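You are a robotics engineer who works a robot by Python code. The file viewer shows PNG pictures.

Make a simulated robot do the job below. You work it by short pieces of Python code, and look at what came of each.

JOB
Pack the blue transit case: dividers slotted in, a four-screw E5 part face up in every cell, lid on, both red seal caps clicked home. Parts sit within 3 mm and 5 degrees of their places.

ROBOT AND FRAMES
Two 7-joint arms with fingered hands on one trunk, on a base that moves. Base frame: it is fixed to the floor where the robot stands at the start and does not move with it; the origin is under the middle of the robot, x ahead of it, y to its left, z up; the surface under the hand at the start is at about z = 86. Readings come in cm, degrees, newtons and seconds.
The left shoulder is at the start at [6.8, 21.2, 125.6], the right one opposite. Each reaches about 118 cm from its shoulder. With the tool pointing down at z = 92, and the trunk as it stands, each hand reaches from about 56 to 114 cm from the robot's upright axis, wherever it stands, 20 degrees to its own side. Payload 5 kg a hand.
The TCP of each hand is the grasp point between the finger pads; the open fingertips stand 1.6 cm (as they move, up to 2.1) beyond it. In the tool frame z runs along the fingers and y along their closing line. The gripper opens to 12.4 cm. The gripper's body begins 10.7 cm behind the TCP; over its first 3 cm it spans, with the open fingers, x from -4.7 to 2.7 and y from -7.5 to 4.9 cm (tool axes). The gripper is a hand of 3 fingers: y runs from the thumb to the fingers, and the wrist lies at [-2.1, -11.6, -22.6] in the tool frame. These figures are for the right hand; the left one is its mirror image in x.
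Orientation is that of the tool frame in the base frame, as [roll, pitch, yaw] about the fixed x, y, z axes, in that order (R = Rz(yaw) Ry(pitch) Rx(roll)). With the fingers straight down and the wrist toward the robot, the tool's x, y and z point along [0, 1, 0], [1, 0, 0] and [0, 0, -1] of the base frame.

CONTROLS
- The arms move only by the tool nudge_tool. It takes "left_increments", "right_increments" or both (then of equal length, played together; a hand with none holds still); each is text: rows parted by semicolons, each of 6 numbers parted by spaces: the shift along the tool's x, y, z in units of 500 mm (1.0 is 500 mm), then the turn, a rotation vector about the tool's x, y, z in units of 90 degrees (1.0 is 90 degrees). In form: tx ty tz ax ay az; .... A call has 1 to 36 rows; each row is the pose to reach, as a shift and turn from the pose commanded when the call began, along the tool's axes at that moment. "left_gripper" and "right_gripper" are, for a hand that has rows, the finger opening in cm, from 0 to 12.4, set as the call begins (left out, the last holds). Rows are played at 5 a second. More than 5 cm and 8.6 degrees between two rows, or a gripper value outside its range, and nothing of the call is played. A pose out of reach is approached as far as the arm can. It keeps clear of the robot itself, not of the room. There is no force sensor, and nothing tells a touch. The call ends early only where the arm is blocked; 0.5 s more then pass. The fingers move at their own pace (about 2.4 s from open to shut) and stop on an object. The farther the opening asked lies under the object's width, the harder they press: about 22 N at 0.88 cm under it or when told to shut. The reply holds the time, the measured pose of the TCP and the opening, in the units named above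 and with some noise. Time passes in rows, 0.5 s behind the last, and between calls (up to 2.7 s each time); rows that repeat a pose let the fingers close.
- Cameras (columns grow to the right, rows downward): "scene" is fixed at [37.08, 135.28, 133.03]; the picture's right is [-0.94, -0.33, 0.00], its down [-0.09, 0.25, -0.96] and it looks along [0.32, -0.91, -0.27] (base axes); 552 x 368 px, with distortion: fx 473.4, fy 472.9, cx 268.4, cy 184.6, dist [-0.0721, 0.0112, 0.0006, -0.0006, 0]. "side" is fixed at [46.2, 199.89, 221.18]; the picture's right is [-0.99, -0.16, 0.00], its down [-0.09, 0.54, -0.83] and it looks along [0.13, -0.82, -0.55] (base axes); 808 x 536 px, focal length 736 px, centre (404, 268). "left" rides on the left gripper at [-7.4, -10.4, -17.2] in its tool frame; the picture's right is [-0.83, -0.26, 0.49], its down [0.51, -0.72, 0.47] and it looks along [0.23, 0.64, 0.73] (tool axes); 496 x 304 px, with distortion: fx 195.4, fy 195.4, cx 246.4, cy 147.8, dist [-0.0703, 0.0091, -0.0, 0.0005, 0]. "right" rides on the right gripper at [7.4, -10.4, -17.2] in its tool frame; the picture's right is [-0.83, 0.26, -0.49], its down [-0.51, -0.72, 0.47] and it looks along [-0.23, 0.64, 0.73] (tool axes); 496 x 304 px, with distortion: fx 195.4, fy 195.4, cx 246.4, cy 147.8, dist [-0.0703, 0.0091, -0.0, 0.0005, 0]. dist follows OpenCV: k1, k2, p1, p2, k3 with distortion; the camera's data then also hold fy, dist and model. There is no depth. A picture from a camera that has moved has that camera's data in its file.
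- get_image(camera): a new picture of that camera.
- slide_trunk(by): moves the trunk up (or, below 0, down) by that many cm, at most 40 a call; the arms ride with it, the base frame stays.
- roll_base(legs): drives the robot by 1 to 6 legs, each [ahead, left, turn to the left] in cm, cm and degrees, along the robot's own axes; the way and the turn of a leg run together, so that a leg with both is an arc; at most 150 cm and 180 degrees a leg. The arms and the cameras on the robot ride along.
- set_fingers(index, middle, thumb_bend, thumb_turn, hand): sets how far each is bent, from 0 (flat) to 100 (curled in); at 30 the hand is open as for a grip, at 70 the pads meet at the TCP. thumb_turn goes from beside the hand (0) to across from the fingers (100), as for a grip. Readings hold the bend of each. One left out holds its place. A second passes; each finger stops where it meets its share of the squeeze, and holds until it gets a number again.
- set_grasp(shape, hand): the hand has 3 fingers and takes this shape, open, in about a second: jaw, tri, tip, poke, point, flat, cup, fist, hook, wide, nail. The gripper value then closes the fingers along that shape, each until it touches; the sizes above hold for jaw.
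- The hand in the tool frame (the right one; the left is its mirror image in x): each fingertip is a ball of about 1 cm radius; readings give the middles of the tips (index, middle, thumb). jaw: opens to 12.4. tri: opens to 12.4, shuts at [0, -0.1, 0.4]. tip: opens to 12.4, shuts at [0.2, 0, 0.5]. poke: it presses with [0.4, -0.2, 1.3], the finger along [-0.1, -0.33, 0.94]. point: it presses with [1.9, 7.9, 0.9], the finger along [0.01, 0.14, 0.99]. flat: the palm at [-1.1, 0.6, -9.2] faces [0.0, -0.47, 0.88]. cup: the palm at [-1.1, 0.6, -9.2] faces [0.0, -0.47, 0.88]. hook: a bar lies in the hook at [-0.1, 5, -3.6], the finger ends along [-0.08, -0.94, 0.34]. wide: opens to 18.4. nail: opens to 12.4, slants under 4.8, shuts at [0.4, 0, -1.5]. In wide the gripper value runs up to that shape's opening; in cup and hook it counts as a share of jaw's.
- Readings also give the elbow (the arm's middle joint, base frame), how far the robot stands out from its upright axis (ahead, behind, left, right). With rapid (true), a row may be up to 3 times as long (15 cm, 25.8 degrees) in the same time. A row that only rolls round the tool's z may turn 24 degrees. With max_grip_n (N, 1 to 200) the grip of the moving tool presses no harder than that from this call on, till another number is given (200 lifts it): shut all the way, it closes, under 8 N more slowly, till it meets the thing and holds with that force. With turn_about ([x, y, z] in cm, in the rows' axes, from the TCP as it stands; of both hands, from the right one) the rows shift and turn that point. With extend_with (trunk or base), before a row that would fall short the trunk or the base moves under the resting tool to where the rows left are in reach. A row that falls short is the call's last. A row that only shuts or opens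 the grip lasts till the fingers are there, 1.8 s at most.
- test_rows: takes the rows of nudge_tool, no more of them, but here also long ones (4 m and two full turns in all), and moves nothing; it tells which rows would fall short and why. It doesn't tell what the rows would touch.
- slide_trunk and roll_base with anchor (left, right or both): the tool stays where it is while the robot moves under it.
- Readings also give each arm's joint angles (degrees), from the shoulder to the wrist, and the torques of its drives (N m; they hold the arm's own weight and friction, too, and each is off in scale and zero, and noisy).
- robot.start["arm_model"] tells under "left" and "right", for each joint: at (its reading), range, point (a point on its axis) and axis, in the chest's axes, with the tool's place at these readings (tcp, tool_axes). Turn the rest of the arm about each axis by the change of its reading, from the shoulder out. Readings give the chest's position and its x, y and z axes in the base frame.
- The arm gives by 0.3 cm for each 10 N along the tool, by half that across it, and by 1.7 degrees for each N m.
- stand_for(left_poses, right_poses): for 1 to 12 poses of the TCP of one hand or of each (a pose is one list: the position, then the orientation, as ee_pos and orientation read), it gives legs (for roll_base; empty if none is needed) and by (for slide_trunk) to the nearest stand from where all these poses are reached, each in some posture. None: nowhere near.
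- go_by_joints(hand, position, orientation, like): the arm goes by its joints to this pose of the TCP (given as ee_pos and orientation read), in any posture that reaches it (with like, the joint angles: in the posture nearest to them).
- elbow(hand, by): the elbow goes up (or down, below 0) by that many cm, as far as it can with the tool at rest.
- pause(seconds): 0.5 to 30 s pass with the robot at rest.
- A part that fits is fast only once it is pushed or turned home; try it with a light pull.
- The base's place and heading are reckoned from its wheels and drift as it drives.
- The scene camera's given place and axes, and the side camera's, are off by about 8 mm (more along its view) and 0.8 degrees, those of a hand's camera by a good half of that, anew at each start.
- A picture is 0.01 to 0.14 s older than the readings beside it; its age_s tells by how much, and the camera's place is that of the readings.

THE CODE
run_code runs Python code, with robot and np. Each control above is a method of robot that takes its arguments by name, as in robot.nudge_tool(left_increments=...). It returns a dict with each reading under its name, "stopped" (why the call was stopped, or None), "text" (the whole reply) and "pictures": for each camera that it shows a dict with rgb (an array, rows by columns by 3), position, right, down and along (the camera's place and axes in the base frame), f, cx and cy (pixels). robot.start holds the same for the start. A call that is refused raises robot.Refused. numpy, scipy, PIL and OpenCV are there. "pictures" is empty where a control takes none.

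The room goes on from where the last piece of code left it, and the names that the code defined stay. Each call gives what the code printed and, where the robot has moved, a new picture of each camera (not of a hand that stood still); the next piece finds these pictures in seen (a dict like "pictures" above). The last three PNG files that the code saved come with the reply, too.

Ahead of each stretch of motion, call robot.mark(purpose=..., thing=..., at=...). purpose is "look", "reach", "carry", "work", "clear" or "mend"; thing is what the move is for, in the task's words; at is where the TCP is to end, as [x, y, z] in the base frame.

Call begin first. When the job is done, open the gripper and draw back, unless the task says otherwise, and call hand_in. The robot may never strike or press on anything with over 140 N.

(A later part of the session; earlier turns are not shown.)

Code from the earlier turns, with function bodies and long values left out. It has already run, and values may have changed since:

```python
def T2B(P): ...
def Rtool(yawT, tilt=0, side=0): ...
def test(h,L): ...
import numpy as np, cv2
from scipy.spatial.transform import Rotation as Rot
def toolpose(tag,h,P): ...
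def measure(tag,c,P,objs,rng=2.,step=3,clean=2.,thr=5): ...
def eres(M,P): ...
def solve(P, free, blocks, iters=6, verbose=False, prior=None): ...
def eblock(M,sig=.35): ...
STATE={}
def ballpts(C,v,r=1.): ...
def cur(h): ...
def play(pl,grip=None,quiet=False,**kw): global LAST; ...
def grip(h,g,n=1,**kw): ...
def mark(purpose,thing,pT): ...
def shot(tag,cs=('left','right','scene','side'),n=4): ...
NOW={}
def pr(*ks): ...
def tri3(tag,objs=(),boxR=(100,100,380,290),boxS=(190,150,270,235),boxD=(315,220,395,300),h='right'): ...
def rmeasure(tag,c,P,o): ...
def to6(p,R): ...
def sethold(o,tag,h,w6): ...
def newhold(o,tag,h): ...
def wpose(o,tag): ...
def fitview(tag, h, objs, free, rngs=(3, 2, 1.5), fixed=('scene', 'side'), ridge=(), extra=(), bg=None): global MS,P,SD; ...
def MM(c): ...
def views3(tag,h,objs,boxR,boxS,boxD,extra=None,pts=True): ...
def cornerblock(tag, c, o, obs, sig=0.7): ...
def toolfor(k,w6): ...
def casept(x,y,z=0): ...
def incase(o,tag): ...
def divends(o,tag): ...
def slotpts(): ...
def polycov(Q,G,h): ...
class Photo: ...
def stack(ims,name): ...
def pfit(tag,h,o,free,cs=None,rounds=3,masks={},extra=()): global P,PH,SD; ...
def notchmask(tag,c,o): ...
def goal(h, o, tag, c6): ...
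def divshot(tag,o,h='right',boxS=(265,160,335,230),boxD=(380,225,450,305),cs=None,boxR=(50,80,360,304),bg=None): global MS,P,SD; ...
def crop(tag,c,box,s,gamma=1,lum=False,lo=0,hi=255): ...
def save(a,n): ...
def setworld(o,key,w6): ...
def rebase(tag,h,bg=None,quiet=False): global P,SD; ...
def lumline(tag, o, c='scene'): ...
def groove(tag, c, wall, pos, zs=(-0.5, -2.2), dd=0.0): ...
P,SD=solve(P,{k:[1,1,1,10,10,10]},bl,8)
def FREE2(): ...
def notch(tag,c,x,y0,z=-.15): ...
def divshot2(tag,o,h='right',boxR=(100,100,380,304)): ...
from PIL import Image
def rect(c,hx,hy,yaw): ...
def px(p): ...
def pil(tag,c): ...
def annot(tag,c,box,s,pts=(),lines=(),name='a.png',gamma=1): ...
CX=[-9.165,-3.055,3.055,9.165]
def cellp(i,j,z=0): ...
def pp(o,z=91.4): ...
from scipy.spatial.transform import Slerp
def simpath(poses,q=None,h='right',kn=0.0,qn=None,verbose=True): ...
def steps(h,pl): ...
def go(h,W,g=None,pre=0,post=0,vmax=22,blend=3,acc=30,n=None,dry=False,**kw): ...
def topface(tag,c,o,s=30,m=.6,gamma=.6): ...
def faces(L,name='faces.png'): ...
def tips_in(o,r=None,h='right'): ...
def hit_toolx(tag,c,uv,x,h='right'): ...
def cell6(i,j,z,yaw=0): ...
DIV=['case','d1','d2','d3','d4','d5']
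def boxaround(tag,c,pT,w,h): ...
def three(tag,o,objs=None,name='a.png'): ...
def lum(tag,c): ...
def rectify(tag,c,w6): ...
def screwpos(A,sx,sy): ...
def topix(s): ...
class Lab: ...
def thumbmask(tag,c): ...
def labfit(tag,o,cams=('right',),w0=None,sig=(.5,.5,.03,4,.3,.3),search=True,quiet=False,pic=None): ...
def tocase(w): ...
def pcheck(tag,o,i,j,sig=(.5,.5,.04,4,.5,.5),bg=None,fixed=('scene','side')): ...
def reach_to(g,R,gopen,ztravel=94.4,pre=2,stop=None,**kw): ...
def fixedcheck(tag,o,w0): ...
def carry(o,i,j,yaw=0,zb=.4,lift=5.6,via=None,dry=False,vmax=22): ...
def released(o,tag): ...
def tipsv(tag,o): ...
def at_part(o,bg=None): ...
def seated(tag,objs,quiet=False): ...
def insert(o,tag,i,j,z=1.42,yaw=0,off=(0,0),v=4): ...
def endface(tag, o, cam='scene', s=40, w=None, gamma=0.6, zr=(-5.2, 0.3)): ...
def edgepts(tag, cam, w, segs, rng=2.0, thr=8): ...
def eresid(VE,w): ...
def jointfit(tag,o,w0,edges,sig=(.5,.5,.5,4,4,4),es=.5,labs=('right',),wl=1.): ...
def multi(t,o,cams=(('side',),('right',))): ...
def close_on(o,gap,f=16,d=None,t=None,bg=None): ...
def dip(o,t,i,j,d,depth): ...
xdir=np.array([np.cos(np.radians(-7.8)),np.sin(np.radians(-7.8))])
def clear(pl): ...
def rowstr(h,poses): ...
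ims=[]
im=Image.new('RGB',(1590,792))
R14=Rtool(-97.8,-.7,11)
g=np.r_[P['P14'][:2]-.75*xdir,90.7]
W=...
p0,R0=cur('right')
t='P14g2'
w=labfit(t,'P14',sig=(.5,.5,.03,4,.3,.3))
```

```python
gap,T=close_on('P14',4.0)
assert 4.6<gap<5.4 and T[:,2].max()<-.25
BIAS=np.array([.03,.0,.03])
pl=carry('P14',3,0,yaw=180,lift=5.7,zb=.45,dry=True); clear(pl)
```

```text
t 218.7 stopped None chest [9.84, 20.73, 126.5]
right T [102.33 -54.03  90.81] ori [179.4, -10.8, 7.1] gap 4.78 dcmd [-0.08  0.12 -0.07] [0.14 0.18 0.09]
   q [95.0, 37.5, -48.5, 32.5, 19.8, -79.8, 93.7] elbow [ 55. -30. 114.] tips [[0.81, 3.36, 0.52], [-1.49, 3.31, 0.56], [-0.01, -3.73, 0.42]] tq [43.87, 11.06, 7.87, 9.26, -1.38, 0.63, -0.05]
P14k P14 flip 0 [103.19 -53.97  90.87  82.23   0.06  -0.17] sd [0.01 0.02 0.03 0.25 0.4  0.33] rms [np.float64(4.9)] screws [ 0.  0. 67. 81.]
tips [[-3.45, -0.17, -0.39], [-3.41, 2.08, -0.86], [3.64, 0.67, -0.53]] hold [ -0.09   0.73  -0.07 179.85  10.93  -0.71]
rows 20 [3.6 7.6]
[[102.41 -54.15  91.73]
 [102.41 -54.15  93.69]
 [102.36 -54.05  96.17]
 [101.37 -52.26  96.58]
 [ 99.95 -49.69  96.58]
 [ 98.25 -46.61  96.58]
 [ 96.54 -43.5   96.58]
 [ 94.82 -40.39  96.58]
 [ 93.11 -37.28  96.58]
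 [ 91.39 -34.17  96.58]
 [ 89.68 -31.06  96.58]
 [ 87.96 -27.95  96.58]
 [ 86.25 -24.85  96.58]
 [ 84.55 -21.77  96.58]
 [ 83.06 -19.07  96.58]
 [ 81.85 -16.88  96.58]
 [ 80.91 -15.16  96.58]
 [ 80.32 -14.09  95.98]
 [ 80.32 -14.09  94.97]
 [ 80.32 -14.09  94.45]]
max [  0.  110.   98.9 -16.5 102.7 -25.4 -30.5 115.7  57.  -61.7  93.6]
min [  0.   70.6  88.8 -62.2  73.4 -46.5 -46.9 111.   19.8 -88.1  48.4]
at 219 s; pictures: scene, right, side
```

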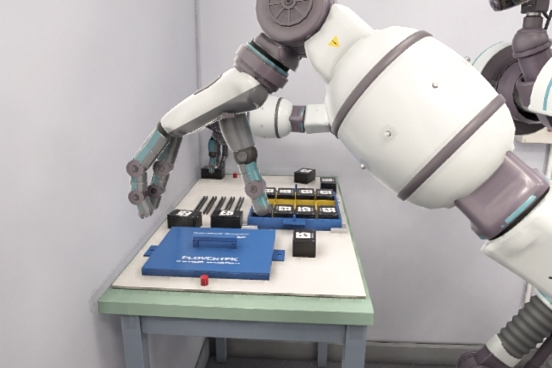

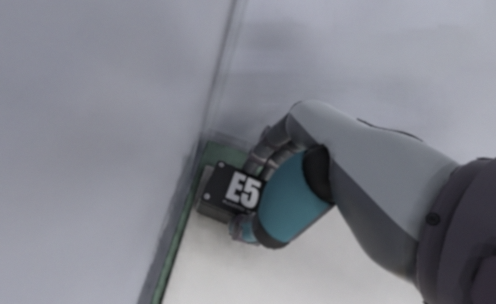

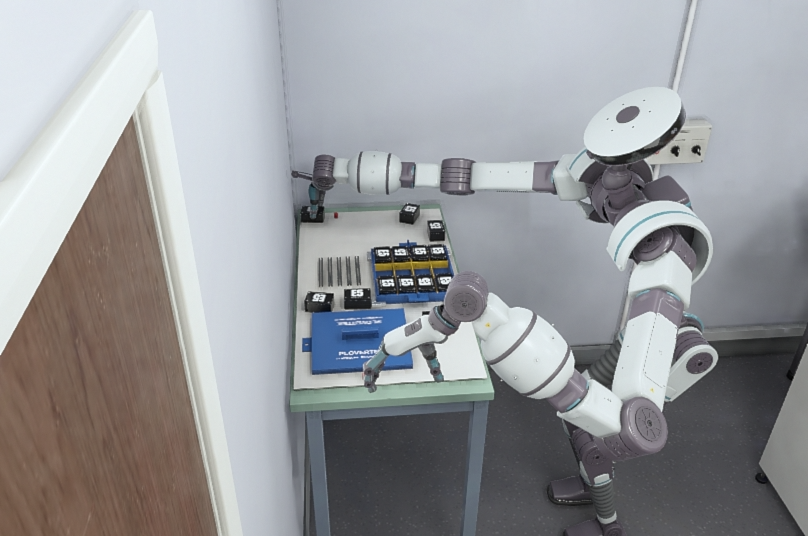

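```python
carry('P14',3,0,yaw=180,lift=5.7,zb=.45)
c=pcheck('P14c','P14',3,0,sig=(.5,.5,.04,4,.7,.7))
seated('P14c',['P6','P12','P1','P10','P13']); three('P14c','P14')
```

```text
rows 20 [3.6 7.6]
t 223.2 stopped None chest [9.72, 20.83, 126.73]
right T [ 80.26 -14.1   94.58] ori [179.7, -11.0, 104.6] gap 4.73 dcmd [-0.06 -0.01  0.13] [ 0.07  0.44 -0.04]
   q [71.4, 68.4, -49.6, 115.5, 56.3, -60.7, 49.5] elbow [ 33. -47. 113.] tips [[0.81, 3.36, 0.52], [-1.63, 3.29, 0.47], [-0.01, -3.73, 0.42]] tq [26.21, 20.91, 19.53, 5.52, -0.54, 1.7, -0.03]
tp [-0.04 -0.02 -0.1  -0.1  -0.07 -0.08] rms 0.41 tool [ 80.22 -14.07  94.39] off cmd [-0.1   0.02 -0.06]
P14c P14 flip 0 [ 80.12 -13.32  94.46 179.35   0.51  -0.45] sd [0.02 0.01 0.03 0.18 0.38 0.28] rms [np.float64(4.4)] screws [  0.   0. 113. 112.]
top off cell [-0.09  0.04] bottom off [-0.12  0.  ] z top 4.44 bottom 0.42 ang [179.6   0.5  -0.4]
   scene [ 0.02 -0.   -0.09]   side [ 0.03  0.   -0.05]
   P6 (3, 1) off [-0.1  -0.15] yaw 0.2 px 2205 rms 2.6
   P12 (2, 1) off [ 0.02 -0.06] yaw 0.2 px 3719 rms 3.7
   P1 (1, 1) off [0.11 0.08] yaw -0.6 px 4867 rms 6.3
   P10 (3, -1) off [-0.06  0.03] yaw 0.1 px 605 rms 2.7
   P13 (2, -1) off [-0.09  0.03] yaw 0.1 px 2744 rms 2.9
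at 223 s; pictures: scene, right, side, a.png
```

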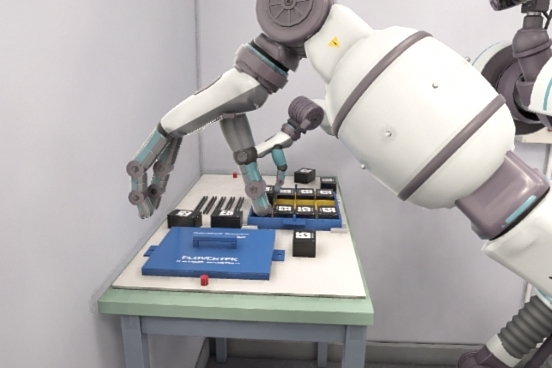

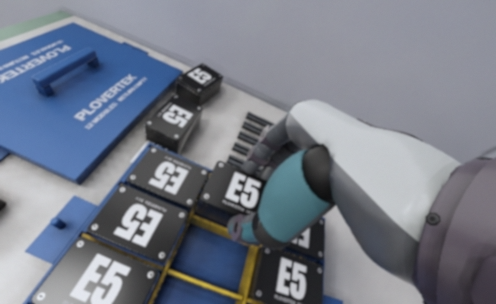

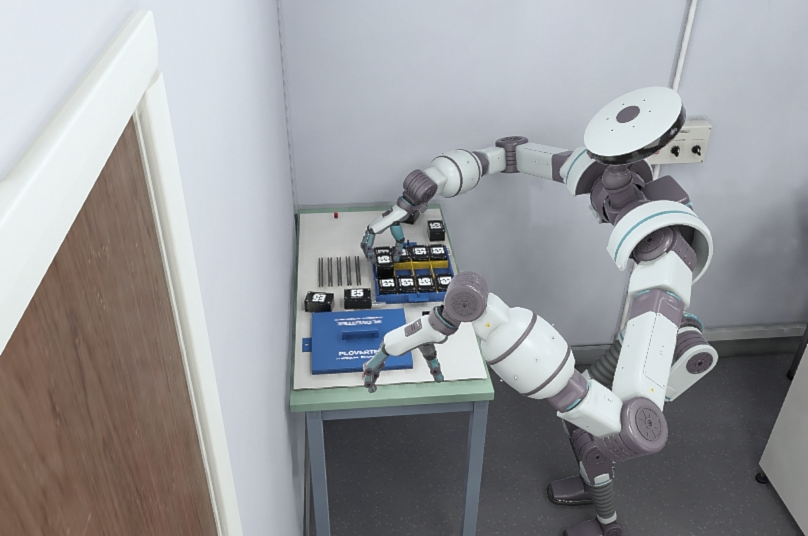

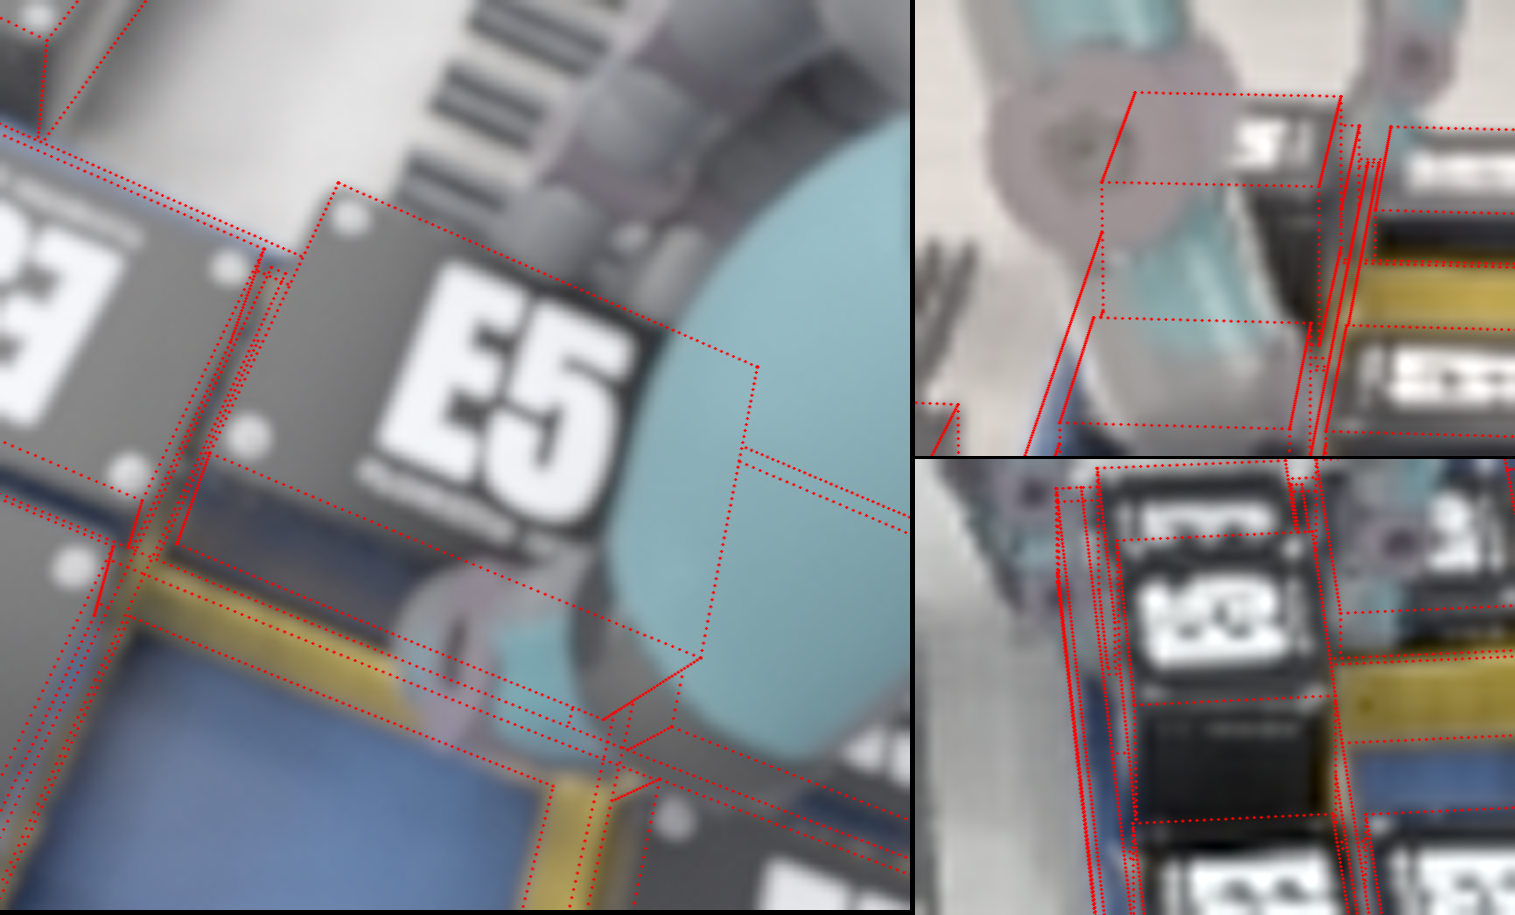

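```python
c,dh=dip('P14','P14c2',3,0,[.11,-.02],1.0)
assert np.abs(dh[3:]).max()<2
p0,R0=cur('right')
d=np.array([CX[3]+.03-c[0],0-c[1]])*.8
go('right',[(p0+np.r_[d,1.92-c[2]],R0)],vmax=3)
h0=P[NOW['P14']].copy(); c=pcheck('P14in','P14',3,0,fixed=(),sig=(.5,.5,.04,4,2,2)); print((P[NOW['P14']]-h0).round(2))
```

```text
t 224.3 stopped None chest [9.73, 20.82, 126.73]
right T [ 80.41 -13.91  93.46] ori [179.7, -11.0, 104.6] gap 4.73 dcmd [-0.02  0.2   0.01] [ 0.07  0.44 -0.04]
   q [70.7, 68.0, -49.9, 115.1, 55.5, -60.1, 49.7] elbow [ 33. -47. 113.] tips [[0.81, 3.36, 0.52], [-1.63, 3.29, 0.47], [-0.01, -3.73, 0.42]] tq [25.94, 21.69, 20.62, 5.05, -0.67, 1.89, 0.0]
tp [-0.1  -0.03 -0.03 -0.1  -0.04 -0.16] rms 0.44 tool [ 80.32 -13.97  93.44] off cmd [-0.1   0.14 -0.01]
P14c2 P14 flip 0 [ 80.22 -13.21  93.51 179.27   0.73  -0.43] sd [0.02 0.01 0.03 0.19 0.43 0.3 ] rms [np.float64(4.5)] screws [  0.   0. 117. 116.]
top off cell [0.02 0.14] bottom off [-0.01  0.09] z top 3.49 bottom -0.53 ang [179.5   0.7  -0.4]

hold change [-0.    0.   -0.   -0.04  0.2  -0.01]
rows 3 [0.6 0. ]
t 225.3 stopped None chest [9.73, 20.82, 126.73]
right T [ 80.43 -14.21  92.07] ori [179.7, -11.0, 104.6] gap 4.73 dcmd [-0.01  0.01  0.19] [ 0.07  0.44 -0.04]
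   q [69.4, 68.0, -50.1, 114.5, 54.6, -58.7, 49.6] elbow [ 33. -47. 113.] tips [[0.81, 3.36, 0.52], [-1.63, 3.29, 0.47], [-0.01, -3.73, 0.42]] tq [26.18, 21.78, 19.76, 4.7, -0.55, 1.7, -0.05]
tp [-0.05 -0.03 -0.04 -0.09 -0.13 -0.27] rms 0.37 tool [ 80.31 -14.22  91.97] off cmd [-0.13  0.01  0.09]
P14in P14 flip 0 [ 80.21 -13.46  92.04 179.14   0.64  -0.36] sd [0.02 0.01 0.03 0.19 0.43 0.3 ] rms [np.float64(4.6)] screws [  0.   0. 120. 119.]
top off cell [ 0.   -0.11] bottom off [-0.02 -0.15] z top 2.02 bottom -2.0 ang [179.3   0.6  -0.4]

[-0.    0.    0.   -0.01 -0.02  0.  ]
at 225 s; pictures: scene, right, side
```

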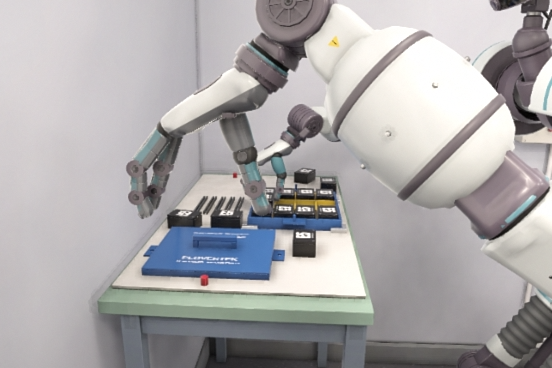

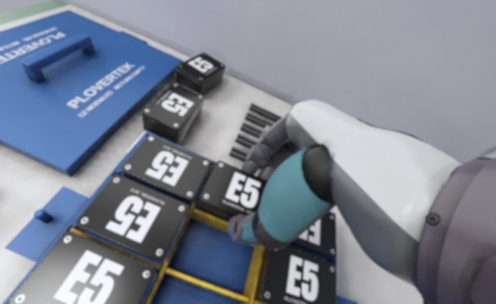

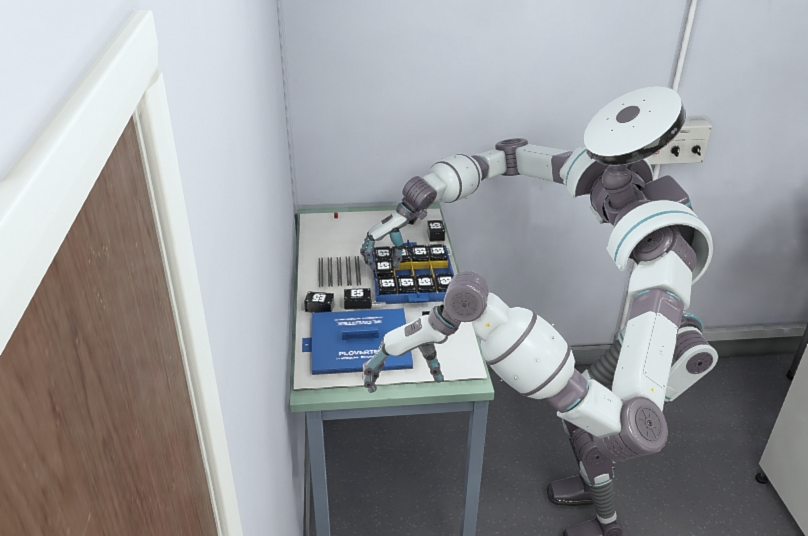

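```python
p0,R0=cur('right')
go('right',[(p0+[0,.11,0],R0)],vmax=1.5)
c=pcheck('P14in2','P14',3,0,fixed=(),sig=(.5,.5,.04,4,2,2))
assert abs(c[1])<.16
released('P14','P14in2')
g=np.r_[P['P9'][:2]+[.08,0],90.75]
mark('reach','E5 part',g)
reach_to(g,Rtool(-24.8,-1),6.1,pre=3,ztravel=95.0)
at_part('P9',DIV+['P7'])
seated('P9g2',['P14','P10','P13','P11','P8']);
print([tocase(labfit('P9g2','P14',cams=(c,),sig=(.5,.5,.01,.01,.01,.01),search=False,quiet=True))[:3].round(2).tolist() for c in('side',)])
```

```text
rows 1 [0.1 0. ]
t 225.7 stopped None chest [9.73, 20.82, 126.73]
right T [ 80.43 -14.11  91.97] ori [179.7, -11.0, 104.6] gap 4.73 dcmd [-0.01  0.    0.09] [ 0.07  0.44 -0.04]
   q [69.4, 67.9, -50.2, 114.5, 54.4, -58.7, 49.8] elbow [ 33. -47. 112.] tips [[0.81, 3.36, 0.52], [-1.63, 3.29, 0.47], [-0.01, -3.73, 0.42]] tq [26.71, 21.02, 19.67, 4.82, -0.62, 1.61, -0.04]
tp [-0.08 -0.04 -0.07 -0.11 -0.13 -0.26] rms 0.37 tool [ 80.32 -14.12  91.92] off cmd [-0.12 -0.    0.04]
P14in2 P14 flip 0 [ 80.21 -13.37  91.99 179.13   0.72  -0.4 ] sd [0.02 0.01 0.03 0.2  0.45 0.31] rms [np.float64(4.4)] screws [  0.   0. 112. 111.]
top off cell [ 0.01 -0.01] bottom off [-0.02 -0.06] z top 1.97 bottom -2.05 ang [179.3   0.7  -0.4]

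rows 19 [4.3 3. ]
t 230.8 stopped None chest [9.78, 20.76, 126.87]
right T [ 68.09 -51.64  90.78] ori [179.1, 0.0, 79.9] gap 6.11 dcmd [0.13 0.01 0.03] [0.04 0.09 0.  ]
   q [60.6, 99.3, -58.4, 105.6, 58.1, -38.0, 55.2] elbow [ 16. -51. 131.] tips [[0.79, 4.04, 0.44], [-1.56, 4.2, 0.58], [-0.02, -4.06, 0.42]] tq [13.14, 35.57, 18.34, -1.78, -0.65, 1.28, 0.0]
tp [ 0.04  0.01 -0.1  -0.15  0.01 -0.06] rms 0.33 tool [ 68.11 -51.57  90.72] off cmd [ 0.15  0.08 -0.03]
P9g2 P9 flip 0 [ 68.09 -51.52  90.87 -24.69  -0.01   0.06] sd [0.01 0.02 0.03 0.21 0.26 0.22] rms [np.float64(4.2)] screws [87. 69.  0.  0.]
[[4.09, 0.74, -0.53], [4.24, -1.61, -0.66], [-4.01, -0.05, -0.64]]
   P14 out of view
   P10 hidden
   P13 out of view
   P11 out of view
   P8 out of view
[[9.23, -0.02, 1.22]]
at 231 s; pictures: scene, right, side
```

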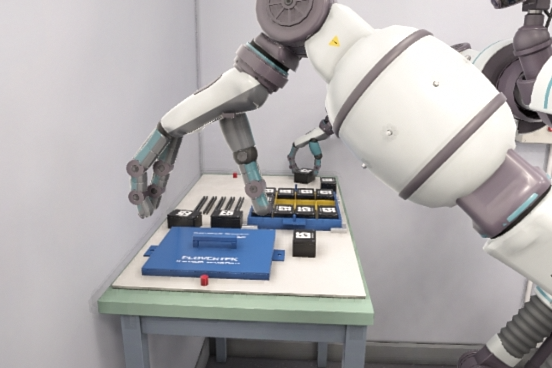

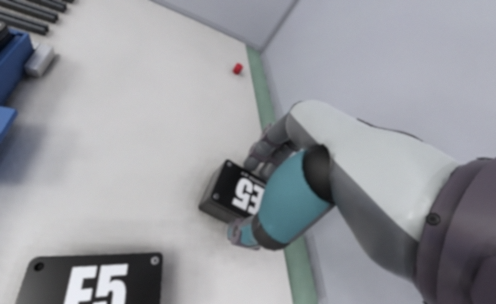

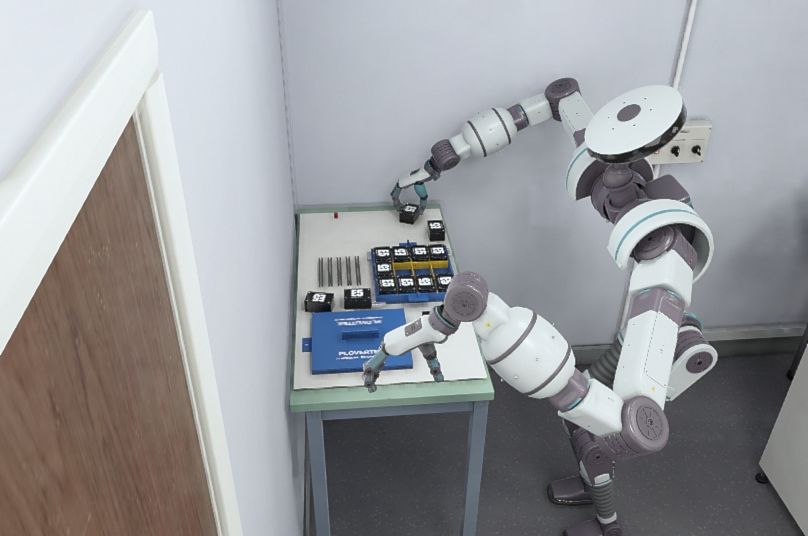

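```python
gap,T=close_on('P9',4.0,bg=DIV+['P7'])
assert 4.6<gap<5.4 and T[:,2].max()<-.25
p0,R0=cur('right')
for i in(0,1):
    L=[(p0+[0,0,5.7],R0),(cellp(i,0,6.5),Rtool(0,-1)),(cellp(i,0,1.5),Rtool(0,-1))]
    test('right',L); simpath([('',p,R) for p,R in L])
```

```text
t 232.1 stopped None chest [9.78, 20.76, 126.86]
right T [ 68.09 -51.64  90.74] ori [179.1, 0.0, 79.9] gap 4.92 dcmd [ 0.13  0.01 -0.01] [0.04 0.09 0.  ]
   q [60.6, 99.3, -58.5, 105.6, 58.0, -37.9, 55.3] elbow [ 16. -51. 131.] tips [[0.84, 3.22, 0.55], [-1.48, 3.43, 0.52], [0.08, -3.6, 0.38]] tq [13.69, 34.12, 19.32, -1.56, -0.58, 1.33, 0.06]
tp [ 0.03  0.01 -0.1  -0.15  0.02 -0.08] rms 0.32 tool [ 68.11 -51.57  90.67] off cmd [ 0.15  0.08 -0.08]
P9k P9 flip 0 [ 68.04 -51.52  90.87 -24.4    0.15  -0.03] sd [0.01 0.02 0.03 0.24 0.36 0.28] rms [np.float64(3.9)] screws [80. 56.  0.  0.]
tips [[3.32, 0.79, -0.71], [3.51, -1.53, -0.66], [-3.51, 0.09, -0.64]] hold [-0.08  0.02  0.2   0.47  0.28  0.88]
every row is in reach
right fingertips at the last pose, as now bent (base frame): [[66.2, 4.5, 91.2], [66.9, 2.3, 91.2], [59.7, 2.0, 91.1]]
 [ 62. 102. -55. 107.  64. -42.  51.] err 0.0 elbow [ 14. -51. 133.] min v -51 wrist [ 56. -49. 119.]
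 [ 65.  84. -50. 143.  45. -68.  65.] err 0.0 elbow [ 23. -51. 122.] min v -51 wrist [ 50. -15. 119.]
 [ 61.  83. -54. 141.  37. -65.  68.] err 0.0 elbow [ 24. -51. 120.] min v -51 wrist [ 50. -15. 114.]
every row is in reach
right fingertips at the last pose, as now bent (base frame): [[72.1, 6.0, 91.1], [72.8, 3.8, 91.1], [65.6, 3.5, 91.1]]
 [ 62. 102. -55. 107.  64. -42.  51.] err 0.0 elbow [ 14. -51. 133.] min v -51 wrist [ 56. -49. 119.]
 [ 67.  77. -49. 135.  47. -71.  60.] err 0.0 elbow [ 28. -50. 118.] min v -51 wrist [ 56. -15. 119.]
 [ 63.  76. -52. 134.  40. -68.  61.] err 0.0 elbow [ 27. -49. 116.] min v -49 wrist [ 56. -15. 114.]
at 232 s; pictures: scene, right, side
```

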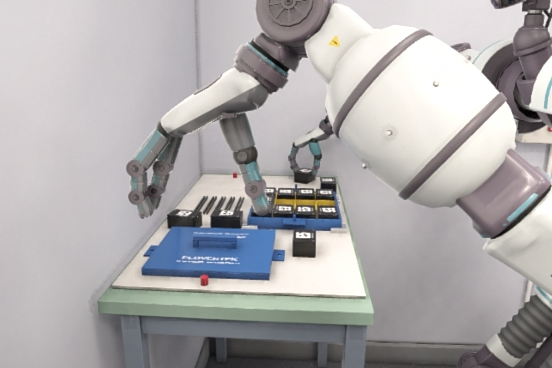

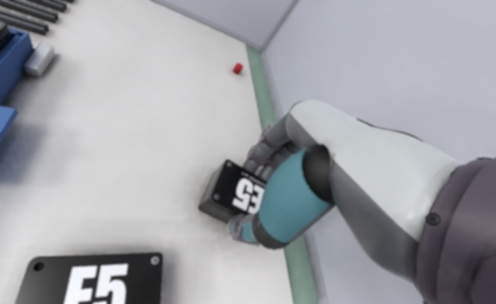

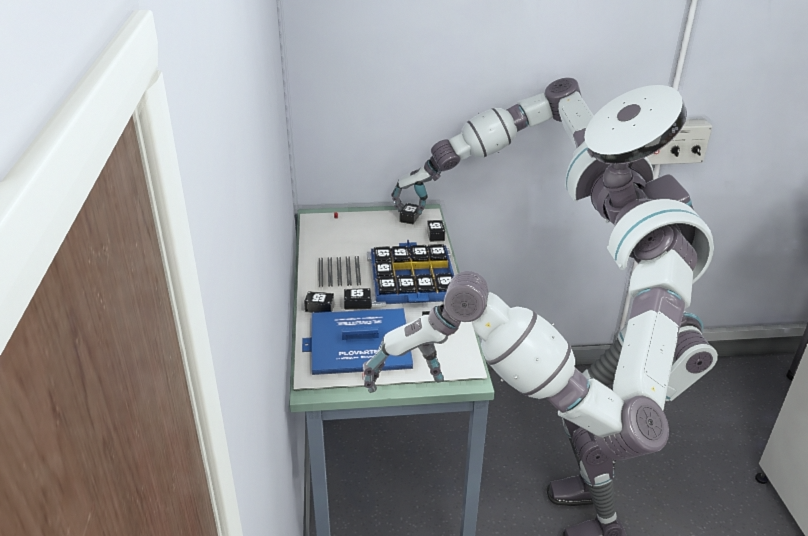

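```python
BIAS=np.array([.0,.0,.03])
carry('P9',0,0,yaw=0,lift=5.5,zb=.45)
c=pcheck('P9c','P9',0,0,sig=(.5,.5,.04,4,.7,.7))
seated('P9c',['P3','P1','P12','P6','P8','P11']); three('P9c','P9')
```

```text
rows 16 [4.3 2.7]
t 235.7 stopped None chest [9.71, 20.77, 126.93]
right T [ 61.96 -13.25  94.4 ] ori [179.4, 0.5, 103.7] gap 4.8 dcmd [0.   0.07 0.08] [-0.22  0.28 -0.33]
   q [61.4, 82.9, -49.9, 142.5, 41.4, -69.1, 66.6] elbow [ 24. -51. 121.] tips [[0.92, 3.24, 0.48], [-1.48, 3.43, 0.52], [0.08, -3.6, 0.38]] tq [15.7, 24.38, 14.85, 4.47, -1.2, 1.14, 0.17]
tp [-0.06  0.05 -0.01 -0.19  0.05 -0.09] rms 0.42 tool [ 61.8  -13.19  94.34] off cmd [-0.16  0.13  0.02]
P9c P9 flip 0 [ 61.69 -13.1   94.53  -0.7   -0.35   0.43] sd [0.02 0.01 0.03 0.2  0.38 0.28] rms [np.float64(4.7)] screws [108.  96.   0.   0.]
top off cell [-0.18  0.19] bottom off [-0.21  0.17] z top 4.51 bottom 0.49 ang [-0.5 -0.4  0.4]
   scene [ 0.03 -0.    0.06]   side [ 0.1  -0.    0.06]
   P3 (0, 1) off [0.01 0.07] yaw 0.5 px 2573 rms 4.5
   P1 (1, 1) off [0.07 0.12] yaw -0.5 px 1513 rms 4.3
   P12 (2, 1) off [-0.05 -0.01] yaw 0.2 px 937 rms 3.7
   P6 (3, 1) off [-0.2  -0.07] yaw 0.2 px 607 rms 3.0
   P8 (0, -1) off [0.05 0.1 ] yaw 0.2 px 310 rms 3.2
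numpy/_core/fromnumeric.py:3860: RuntimeWarning: Mean of empty slice.
  return _methods._mean(a, axis=axis, dtype=dtype,
numpy/_core/_methods.py:144: RuntimeWarning: invalid value encountered in scalar divide
  ret = ret.dtype.type(ret / rcount)
   P11 hidden
at 236 s; pictures: scene, right, side, a.png
```

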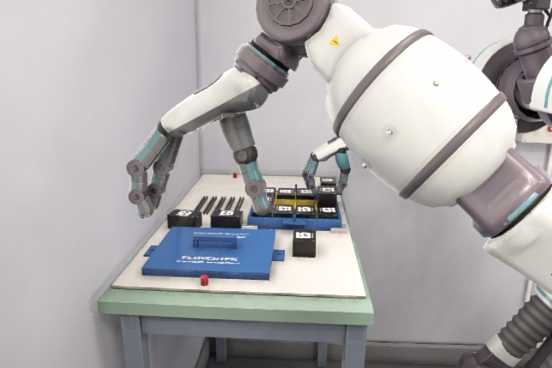

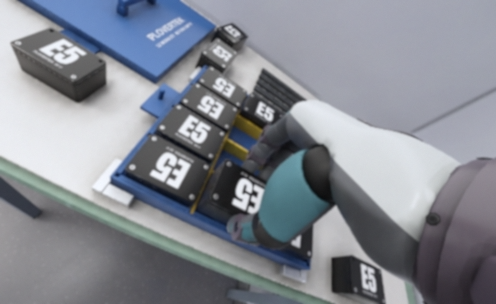

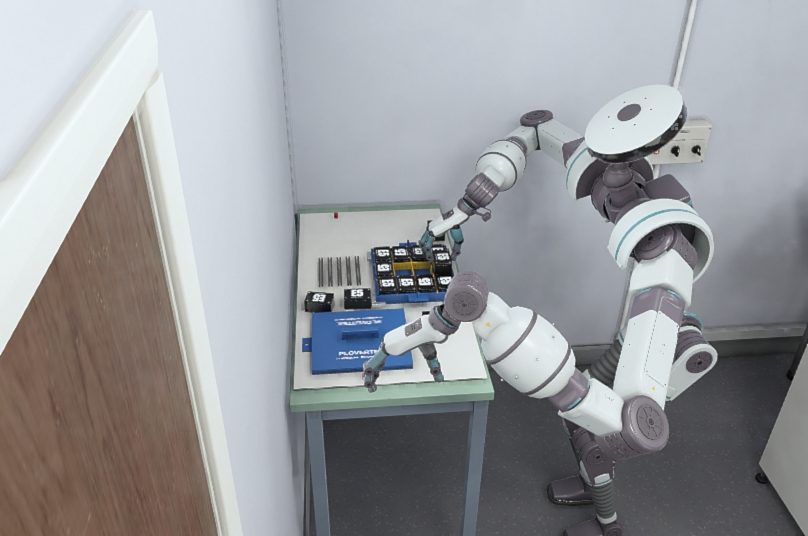

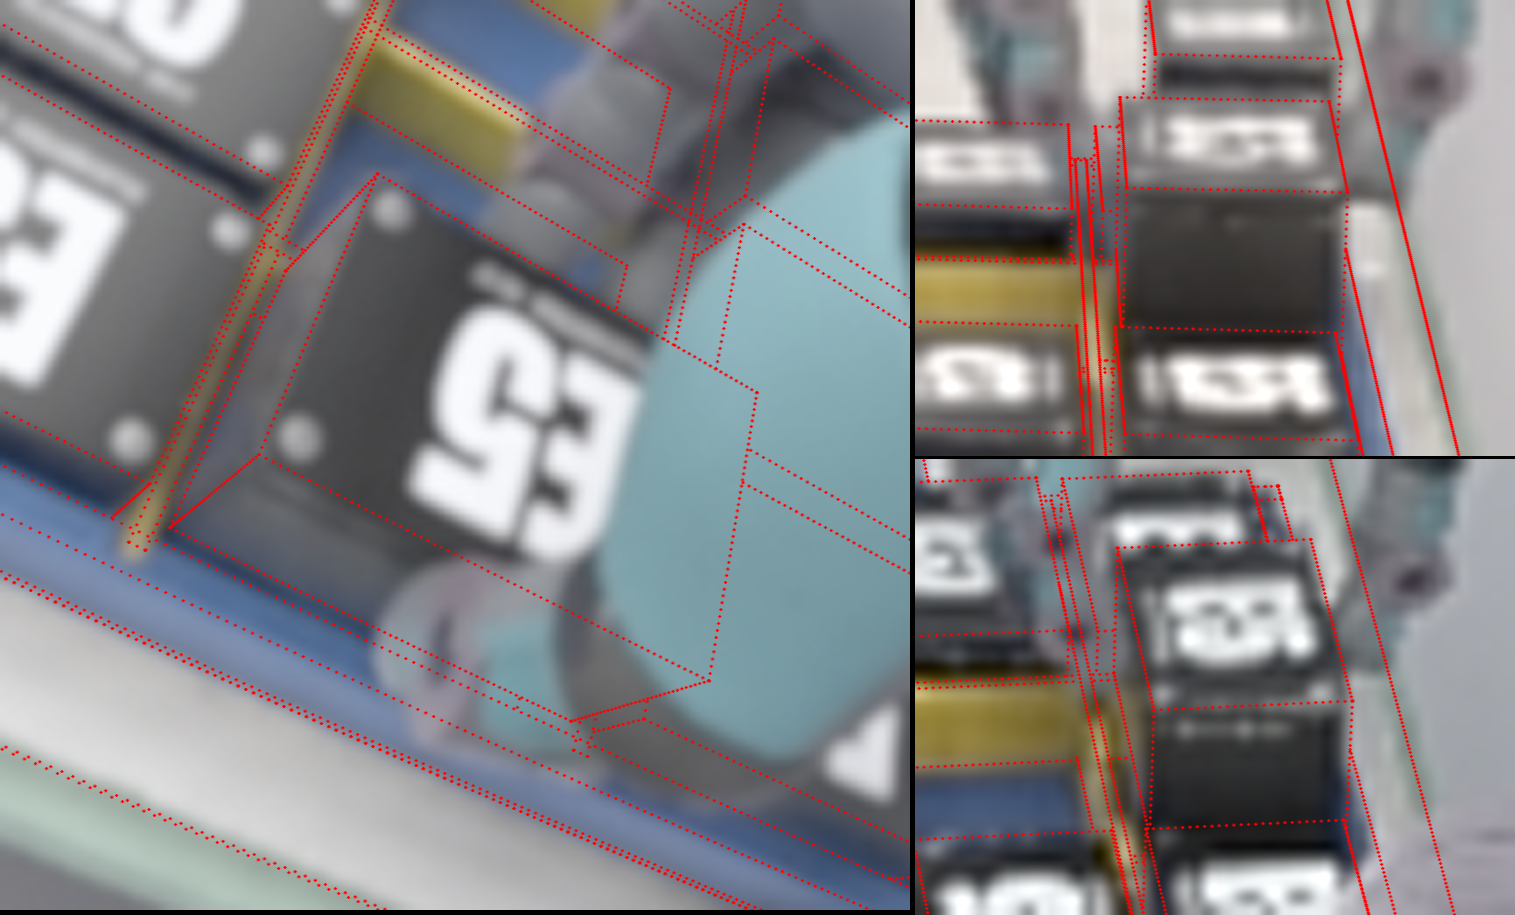

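```python
c,dh=dip('P9','P9c2',0,0,[.16,-.1],1.05)
```

```text
t 237.0 stopped None chest [9.71, 20.78, 126.93]
right T [ 62.01 -13.43  93.46] ori [179.5, 0.3, 103.8] gap 4.76 dcmd [-0.1  -0.01  0.19] [-0.02  0.38 -0.23]
   q [60.5, 82.8, -50.4, 141.9, 40.2, -68.0, 66.9] elbow [ 24. -50. 120.] tips [[0.92, 3.24, 0.48], [-1.48, 3.43, 0.52], [0.23, -3.56, 0.36]] tq [14.92, 23.34, 14.33, 3.84, -0.95, 0.87, -0.06]
tp [-0.07  0.08 -0.02 -0.11  0.14 -0.06] rms 0.39 tool [ 61.94 -13.34  93.49] off cmd [-0.18  0.07  0.22]
P9c2 P9 flip 0 [ 61.82 -13.23  93.69  -2.02   3.25   0.41] sd [0.02 0.01 0.03 0.23 0.44 0.32] rms [np.float64(4.2)] screws [106.  71.   0.   0.]
top off cell [-0.05  0.06] bottom off [-0.07  0.29] z top 3.67 bottom -0.35 ang [-1.8  3.2  0.4]

hold change [-0.01  0.03  0.   -1.38  3.28 -0.16]
at 237 s; pictures: scene, right, side
```

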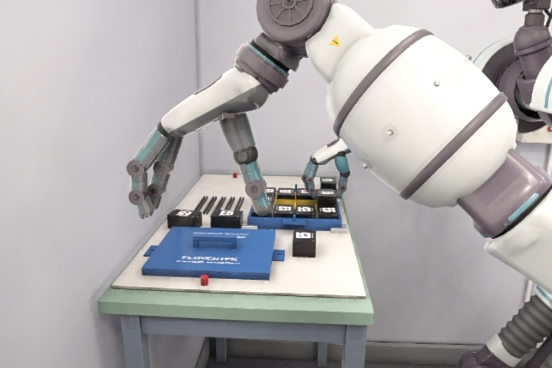

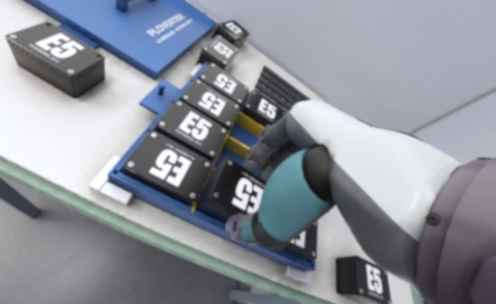

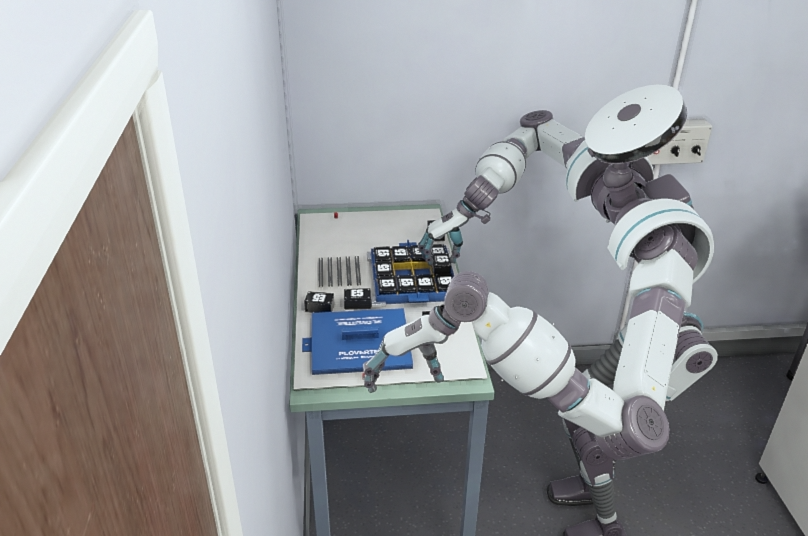

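```python
g=goal('right','P9','P9c2',[CX[0]+.02,-.03,3.85,0,0,0]); p0,R0=cur('right'); print(g[0]-p0)
mark('mend','E5 part',g[0])
sl=Slerp([0,1],Rot.concatenate([R0,g[1]]))
play({'right':[(T2B(p0+[0,0,.35]),R0),(T2B((p0+g[0])/2+[0,0,.3]),sl(.5)),(T2B(g[0]+[0,0,.2]),g[1])]})
h0=P[NOW['P9']].copy(); c=pcheck('P9c3','P9',0,0,sig=(.5,.5,.04,4,2,2)); print((P[NOW['P9']]-h0).round(2))
seated('P9c3',['P3','P1']);
```

```text
[ 0.07 -0.1   0.19]
t 237.9 stopped None chest [9.73, 20.79, 126.93]
right T [ 62.16 -13.57  93.66] ori [178.7, 3.4, 105.5] gap 4.77 dcmd [-0.03 -0.05  0.  ] [ 0.14 -0.09 -0.33]
   q [60.9, 81.7, -50.4, 142.4, 38.7, -70.6, 64.3] elbow [ 24. -50. 120.] tips [[0.92, 3.24, 0.48], [-1.48, 3.43, 0.52], [0.11, -3.6, 0.31]] tq [16.42, 23.71, 16.33, 4.1, -1.44, 0.99, 0.1]
tp [-0.08  0.1  -0.04 -0.18  0.06 -0.11] rms 0.35 tool [ 62.09 -13.43  93.67] off cmd [-0.1   0.08  0.01]
P9c3 P9 flip 0 [ 61.97 -13.32  93.86   0.39  -2.35  -0.09] sd [0.02 0.02 0.03 0.22 0.42 0.31] rms [np.float64(4.8)] screws [124. 101.   0.   0.]
top off cell [ 0.09 -0.03] bottom off [ 0.1  -0.19] z top 3.84 bottom -0.17 ang [ 0.6 -2.4 -0.1]
   scene [ 0.04 -0.    0.01]   side [0.09 0.   0.01]
[-0.01 -0.01 -0.    0.66 -2.33  0.31]
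   P3 (0, 1) off [0.04 0.06] yaw 0.5 px 2775 rms 4.2
   P1 (1, 1) off [0.1 0.1] yaw -0.6 px 1585 rms 4.5
at 238 s; pictures: scene, right, side
```

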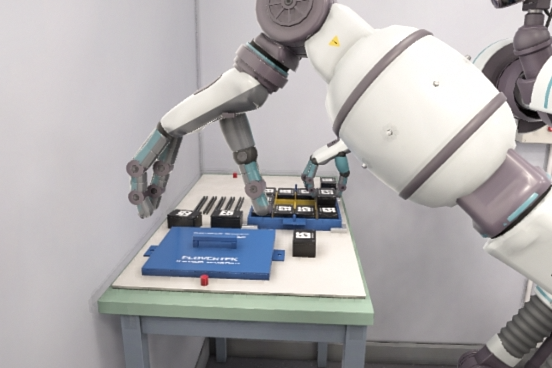

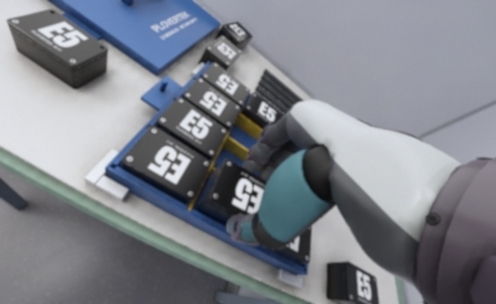

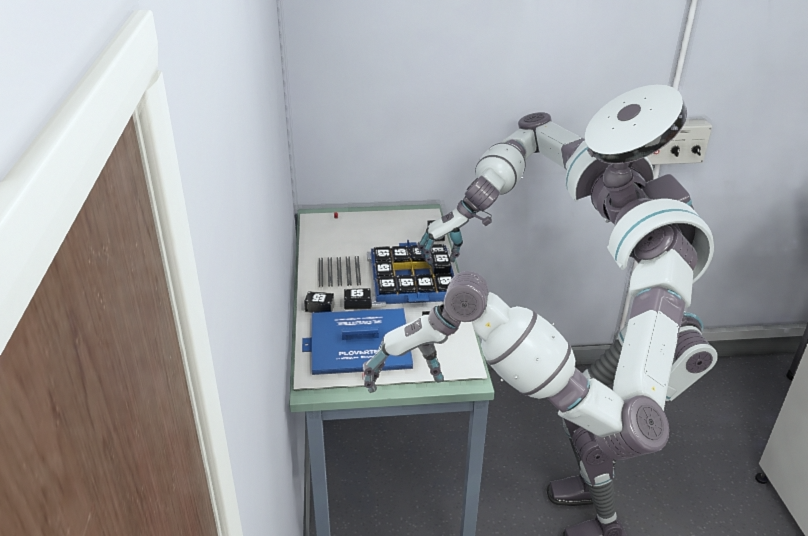

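```python
g=goal('right','P9','P9c3',[CX[0]+.03,-.02,3.84,0,0,0]); p0,R0=cur('right'); print(g[0]-p0)
sl=Slerp([0,1],Rot.concatenate([R0,g[1]]))
play({'right':[(T2B((p0+g[0])/2),sl(.5)),(T2B(g[0]),g[1]),(T2B(g[0]-[0,0,.2]),g[1]),(T2B(g[0]-[0,0,.45]),g[1])]})
h0=P[NOW['P9']].copy(); c=pcheck('P9c4','P9',0,0,sig=(.5,.5,.04,4,2,2)); print((P[NOW['P9']]-h0).round(2))
```

```text
[-0.07  0.02 -0.01]
t 239.2 stopped None chest [9.68, 20.8, 126.94]
right T [ 62.08 -13.43  93.34] ori [178.9, 1.4, 105.1] gap 4.78 dcmd [-0.04  0.07  0.14] [-0.22  0.05 -0.15]
   q [60.1, 82.7, -50.4, 141.9, 39.3, -67.9, 65.5] elbow [ 24. -51. 120.] tips [[0.92, 3.24, 0.48], [-1.48, 3.43, 0.52], [0.11, -3.6, 0.31]] tq [13.79, 23.59, 13.05, 2.71, -0.88, 0.65, 0.07]
tp [-0.04  0.03  0.01 -0.16  0.11 -0.09] rms 0.42 tool [ 61.99 -13.39  93.37] off cmd [-0.14  0.11  0.17]
P9c4 P9 flip 0 [ 61.89 -13.26  93.56   0.04  -4.39   0.05] sd [0.02 0.01 0.03 0.21 0.44 0.31] rms [np.float64(5.6)] screws [125. 108.   0.   0.]
top off cell [0.02 0.03] bottom off [ 0.01 -0.28] z top 3.54 bottom -0.47 ang [ 0.2 -4.4  0. ]
   scene [ 0.01 -0.   -0.  ]   side [ 0.1  -0.   -0.01]
[ 0.03  0.03 -0.01  0.14 -4.13 -0.12]
at 239 s; pictures: scene, right, side
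```

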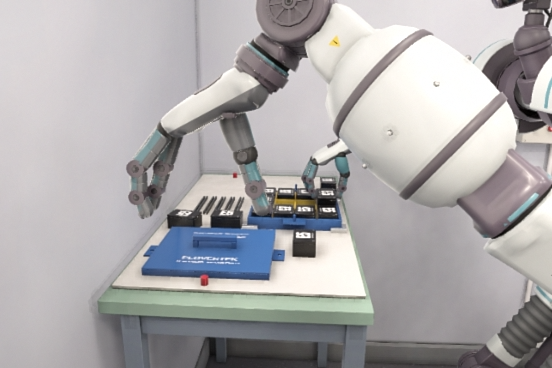

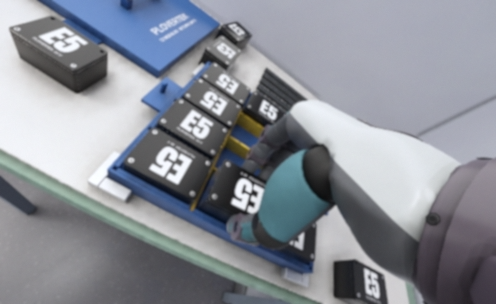

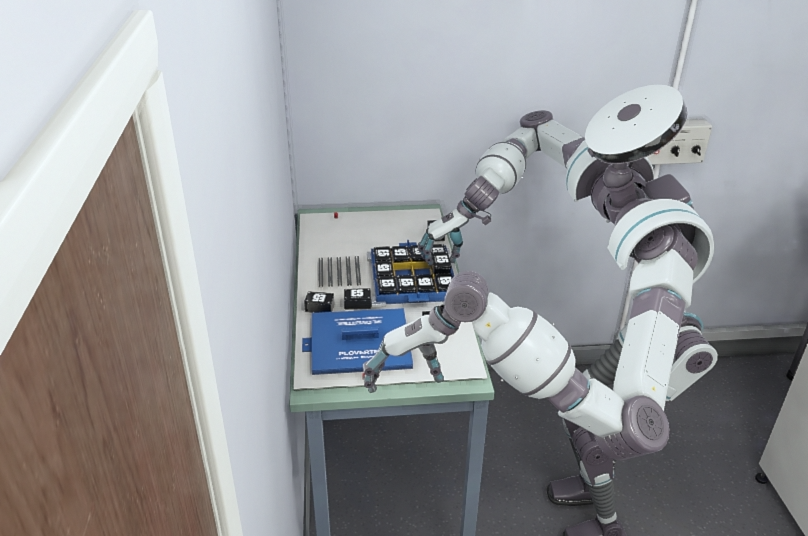

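```python
p0,R0=cur('right')
play({'right':[(T2B(p0+[0,0,z]),R0) for z in(.45,.95)]})
h0=P[NOW['P9']].copy(); c=pcheck('P9c5','P9',0,0,sig=(.5,.5,.04,4,2,2)); print((P[NOW['P9']]-h0).round(2), tipsv('P9c5','P9').tolist())
seated('P9c5',['P3','P1'])
# where are the cross dividers at this end?
for t in['P9c','P3c','P3in2','P1c2','P6c']:
    for o in['d2','d4']:
        k=STATE[t][o]; m=measure(t,'right',P,[o],rng=1.5)
        try:
            P2,S2=solve(P,{k:[.001,.2,.001,.001,.001,.001]},[eblock(m)],3); print(t,o,tocase(P2[k])[1].round(2),len(eres(m,P)))
        except Exception as e: print(t,o,'-')
```

```text
t 239.9 stopped None chest [9.7, 20.79, 126.93]
right T [ 61.93 -13.6   94.27] ori [179.0, 1.2, 105.0] gap 4.81 dcmd [-0.2  -0.1   0.12] [-0.02  0.15 -0.25]
   q [60.7, 83.1, -49.7, 142.3, 40.7, -68.3, 65.3] elbow [ 24. -51. 121.] tips [[0.92, 3.24, 0.48], [-1.48, 3.43, 0.52], [0.11, -3.6, 0.31]] tq [14.76, 23.85, 15.68, 4.79, -1.15, 1.11, -0.06]
tp [-0.05  0.11 -0.02 -0.18  0.08 -0.1 ] rms 0.43 tool [ 61.95 -13.42  94.19] off cmd [-0.18  0.08  0.04]
P9c5 P9 flip 0 [ 61.84 -13.32  94.37  -0.09  -1.16   0.04] sd [0.02 0.01 0.03 0.22 0.43 0.31] rms [np.float64(4.6)] screws [126.  97.   0.   0.]
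top off cell [-0.03 -0.03] bottom off [-0.03 -0.11] z top 4.35 bottom 0.34 ang [ 0.1 -1.2  0. ]
   scene [ 0.02 -0.   -0.03]   side [ 0.11 -0.   -0.02]
[-0.01 -0.03  0.   -0.09  3.06 -0.02] [[3.35, 0.84, -0.62], [3.55, -1.56, -0.64], [-3.49, -0.01, -0.56]]
   P3 (0, 1) off [0.03 0.06] yaw 0.5 px 2615 rms 4.3
   P1 (1, 1) off [0.09 0.1 ] yaw -0.6 px 1518 rms 4.0
P9c d2 4.34 11
P9c d4 -
P3c d2 4.4 26
P3c d4 -
P3in2 d2 4.4 25
P3in2 d4 -
P1c2 d2 4.4 32
P1c2 d4 -
P6c d2 4.4 42
P6c d4 -4.42 1
at 240 s; pictures: scene, right, side
```

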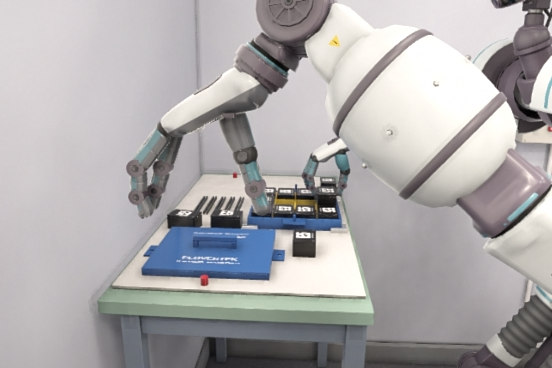

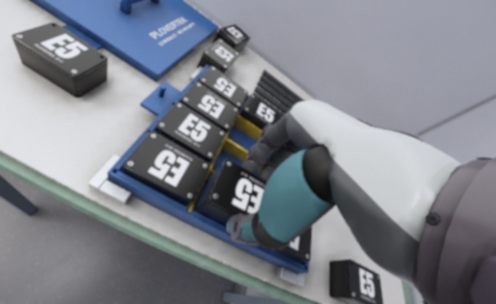

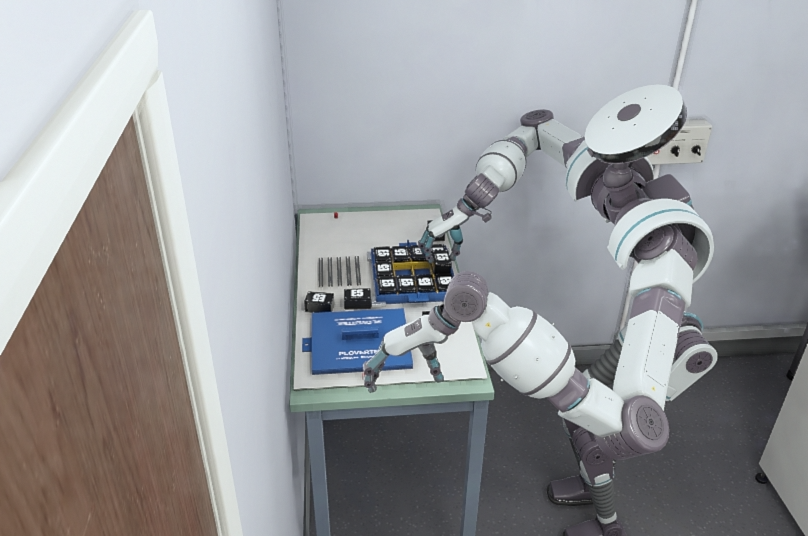

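```python
def slowdip(o,t,i,j,d,depth,step=.15,R=None):
    p0,R0=cur('right'); d=np.r_[d,0]; h0=P[NOW[o]].copy(); R=R or R0
    n=int(np.ceil(depth/step)); zs=np.r_[0,0,np.linspace(0,depth,n+1)[1:]]
    play({'right':[(T2B(p0+d-[0,0,z]),R) for z in zs]})
    c=pcheck(t,o,i,j,fixed=(),sig=(.5,.5,.04,4,2,2)); dh=P[NOW[o]]-h0; dh[3]=(dh[3]+180)%360-180; print('hold change',dh.round(2)); return c,dh
c,dh=slowdip('P9','P9c6',0,0,[.02,.09],.95)
```

```text
t 241.9 stopped None chest [9.72, 20.78, 126.93]
right T [ 62.18 -13.35  93.36] ori [178.9, 1.3, 105.0] gap 4.81 dcmd [0.03 0.07 0.16] [-0.12  0.05 -0.25]
   q [59.9, 82.6, -50.1, 142.0, 39.4, -67.9, 65.6] elbow [ 24. -51. 120.] tips [[0.92, 3.24, 0.48], [-1.48, 3.43, 0.52], [0.11, -3.6, 0.31]] tq [16.08, 23.5, 15.55, 4.87, -1.16, 1.04, 0.11]
tp [-0.14  0.03 -0.02 -0.13  0.1  -0.12] rms 0.4 tool [ 62.   -13.31  93.38] off cmd [-0.14  0.1   0.18]
P9c6 P9 flip 0 [ 61.89 -13.21  93.57  -0.01  -1.09   0.02] sd [0.02 0.01 0.03 0.21 0.41 0.3 ] rms [np.float64(4.9)] screws [133. 105.   0.   0.]
top off cell [0.02 0.09] bottom off [0.02 0.01] z top 3.55 bottom -0.47 ang [ 0.2 -1.1  0. ]

hold change [-0.    0.    0.01  0.02  0.11  0.01]
at 242 s; pictures: scene, right, side
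```

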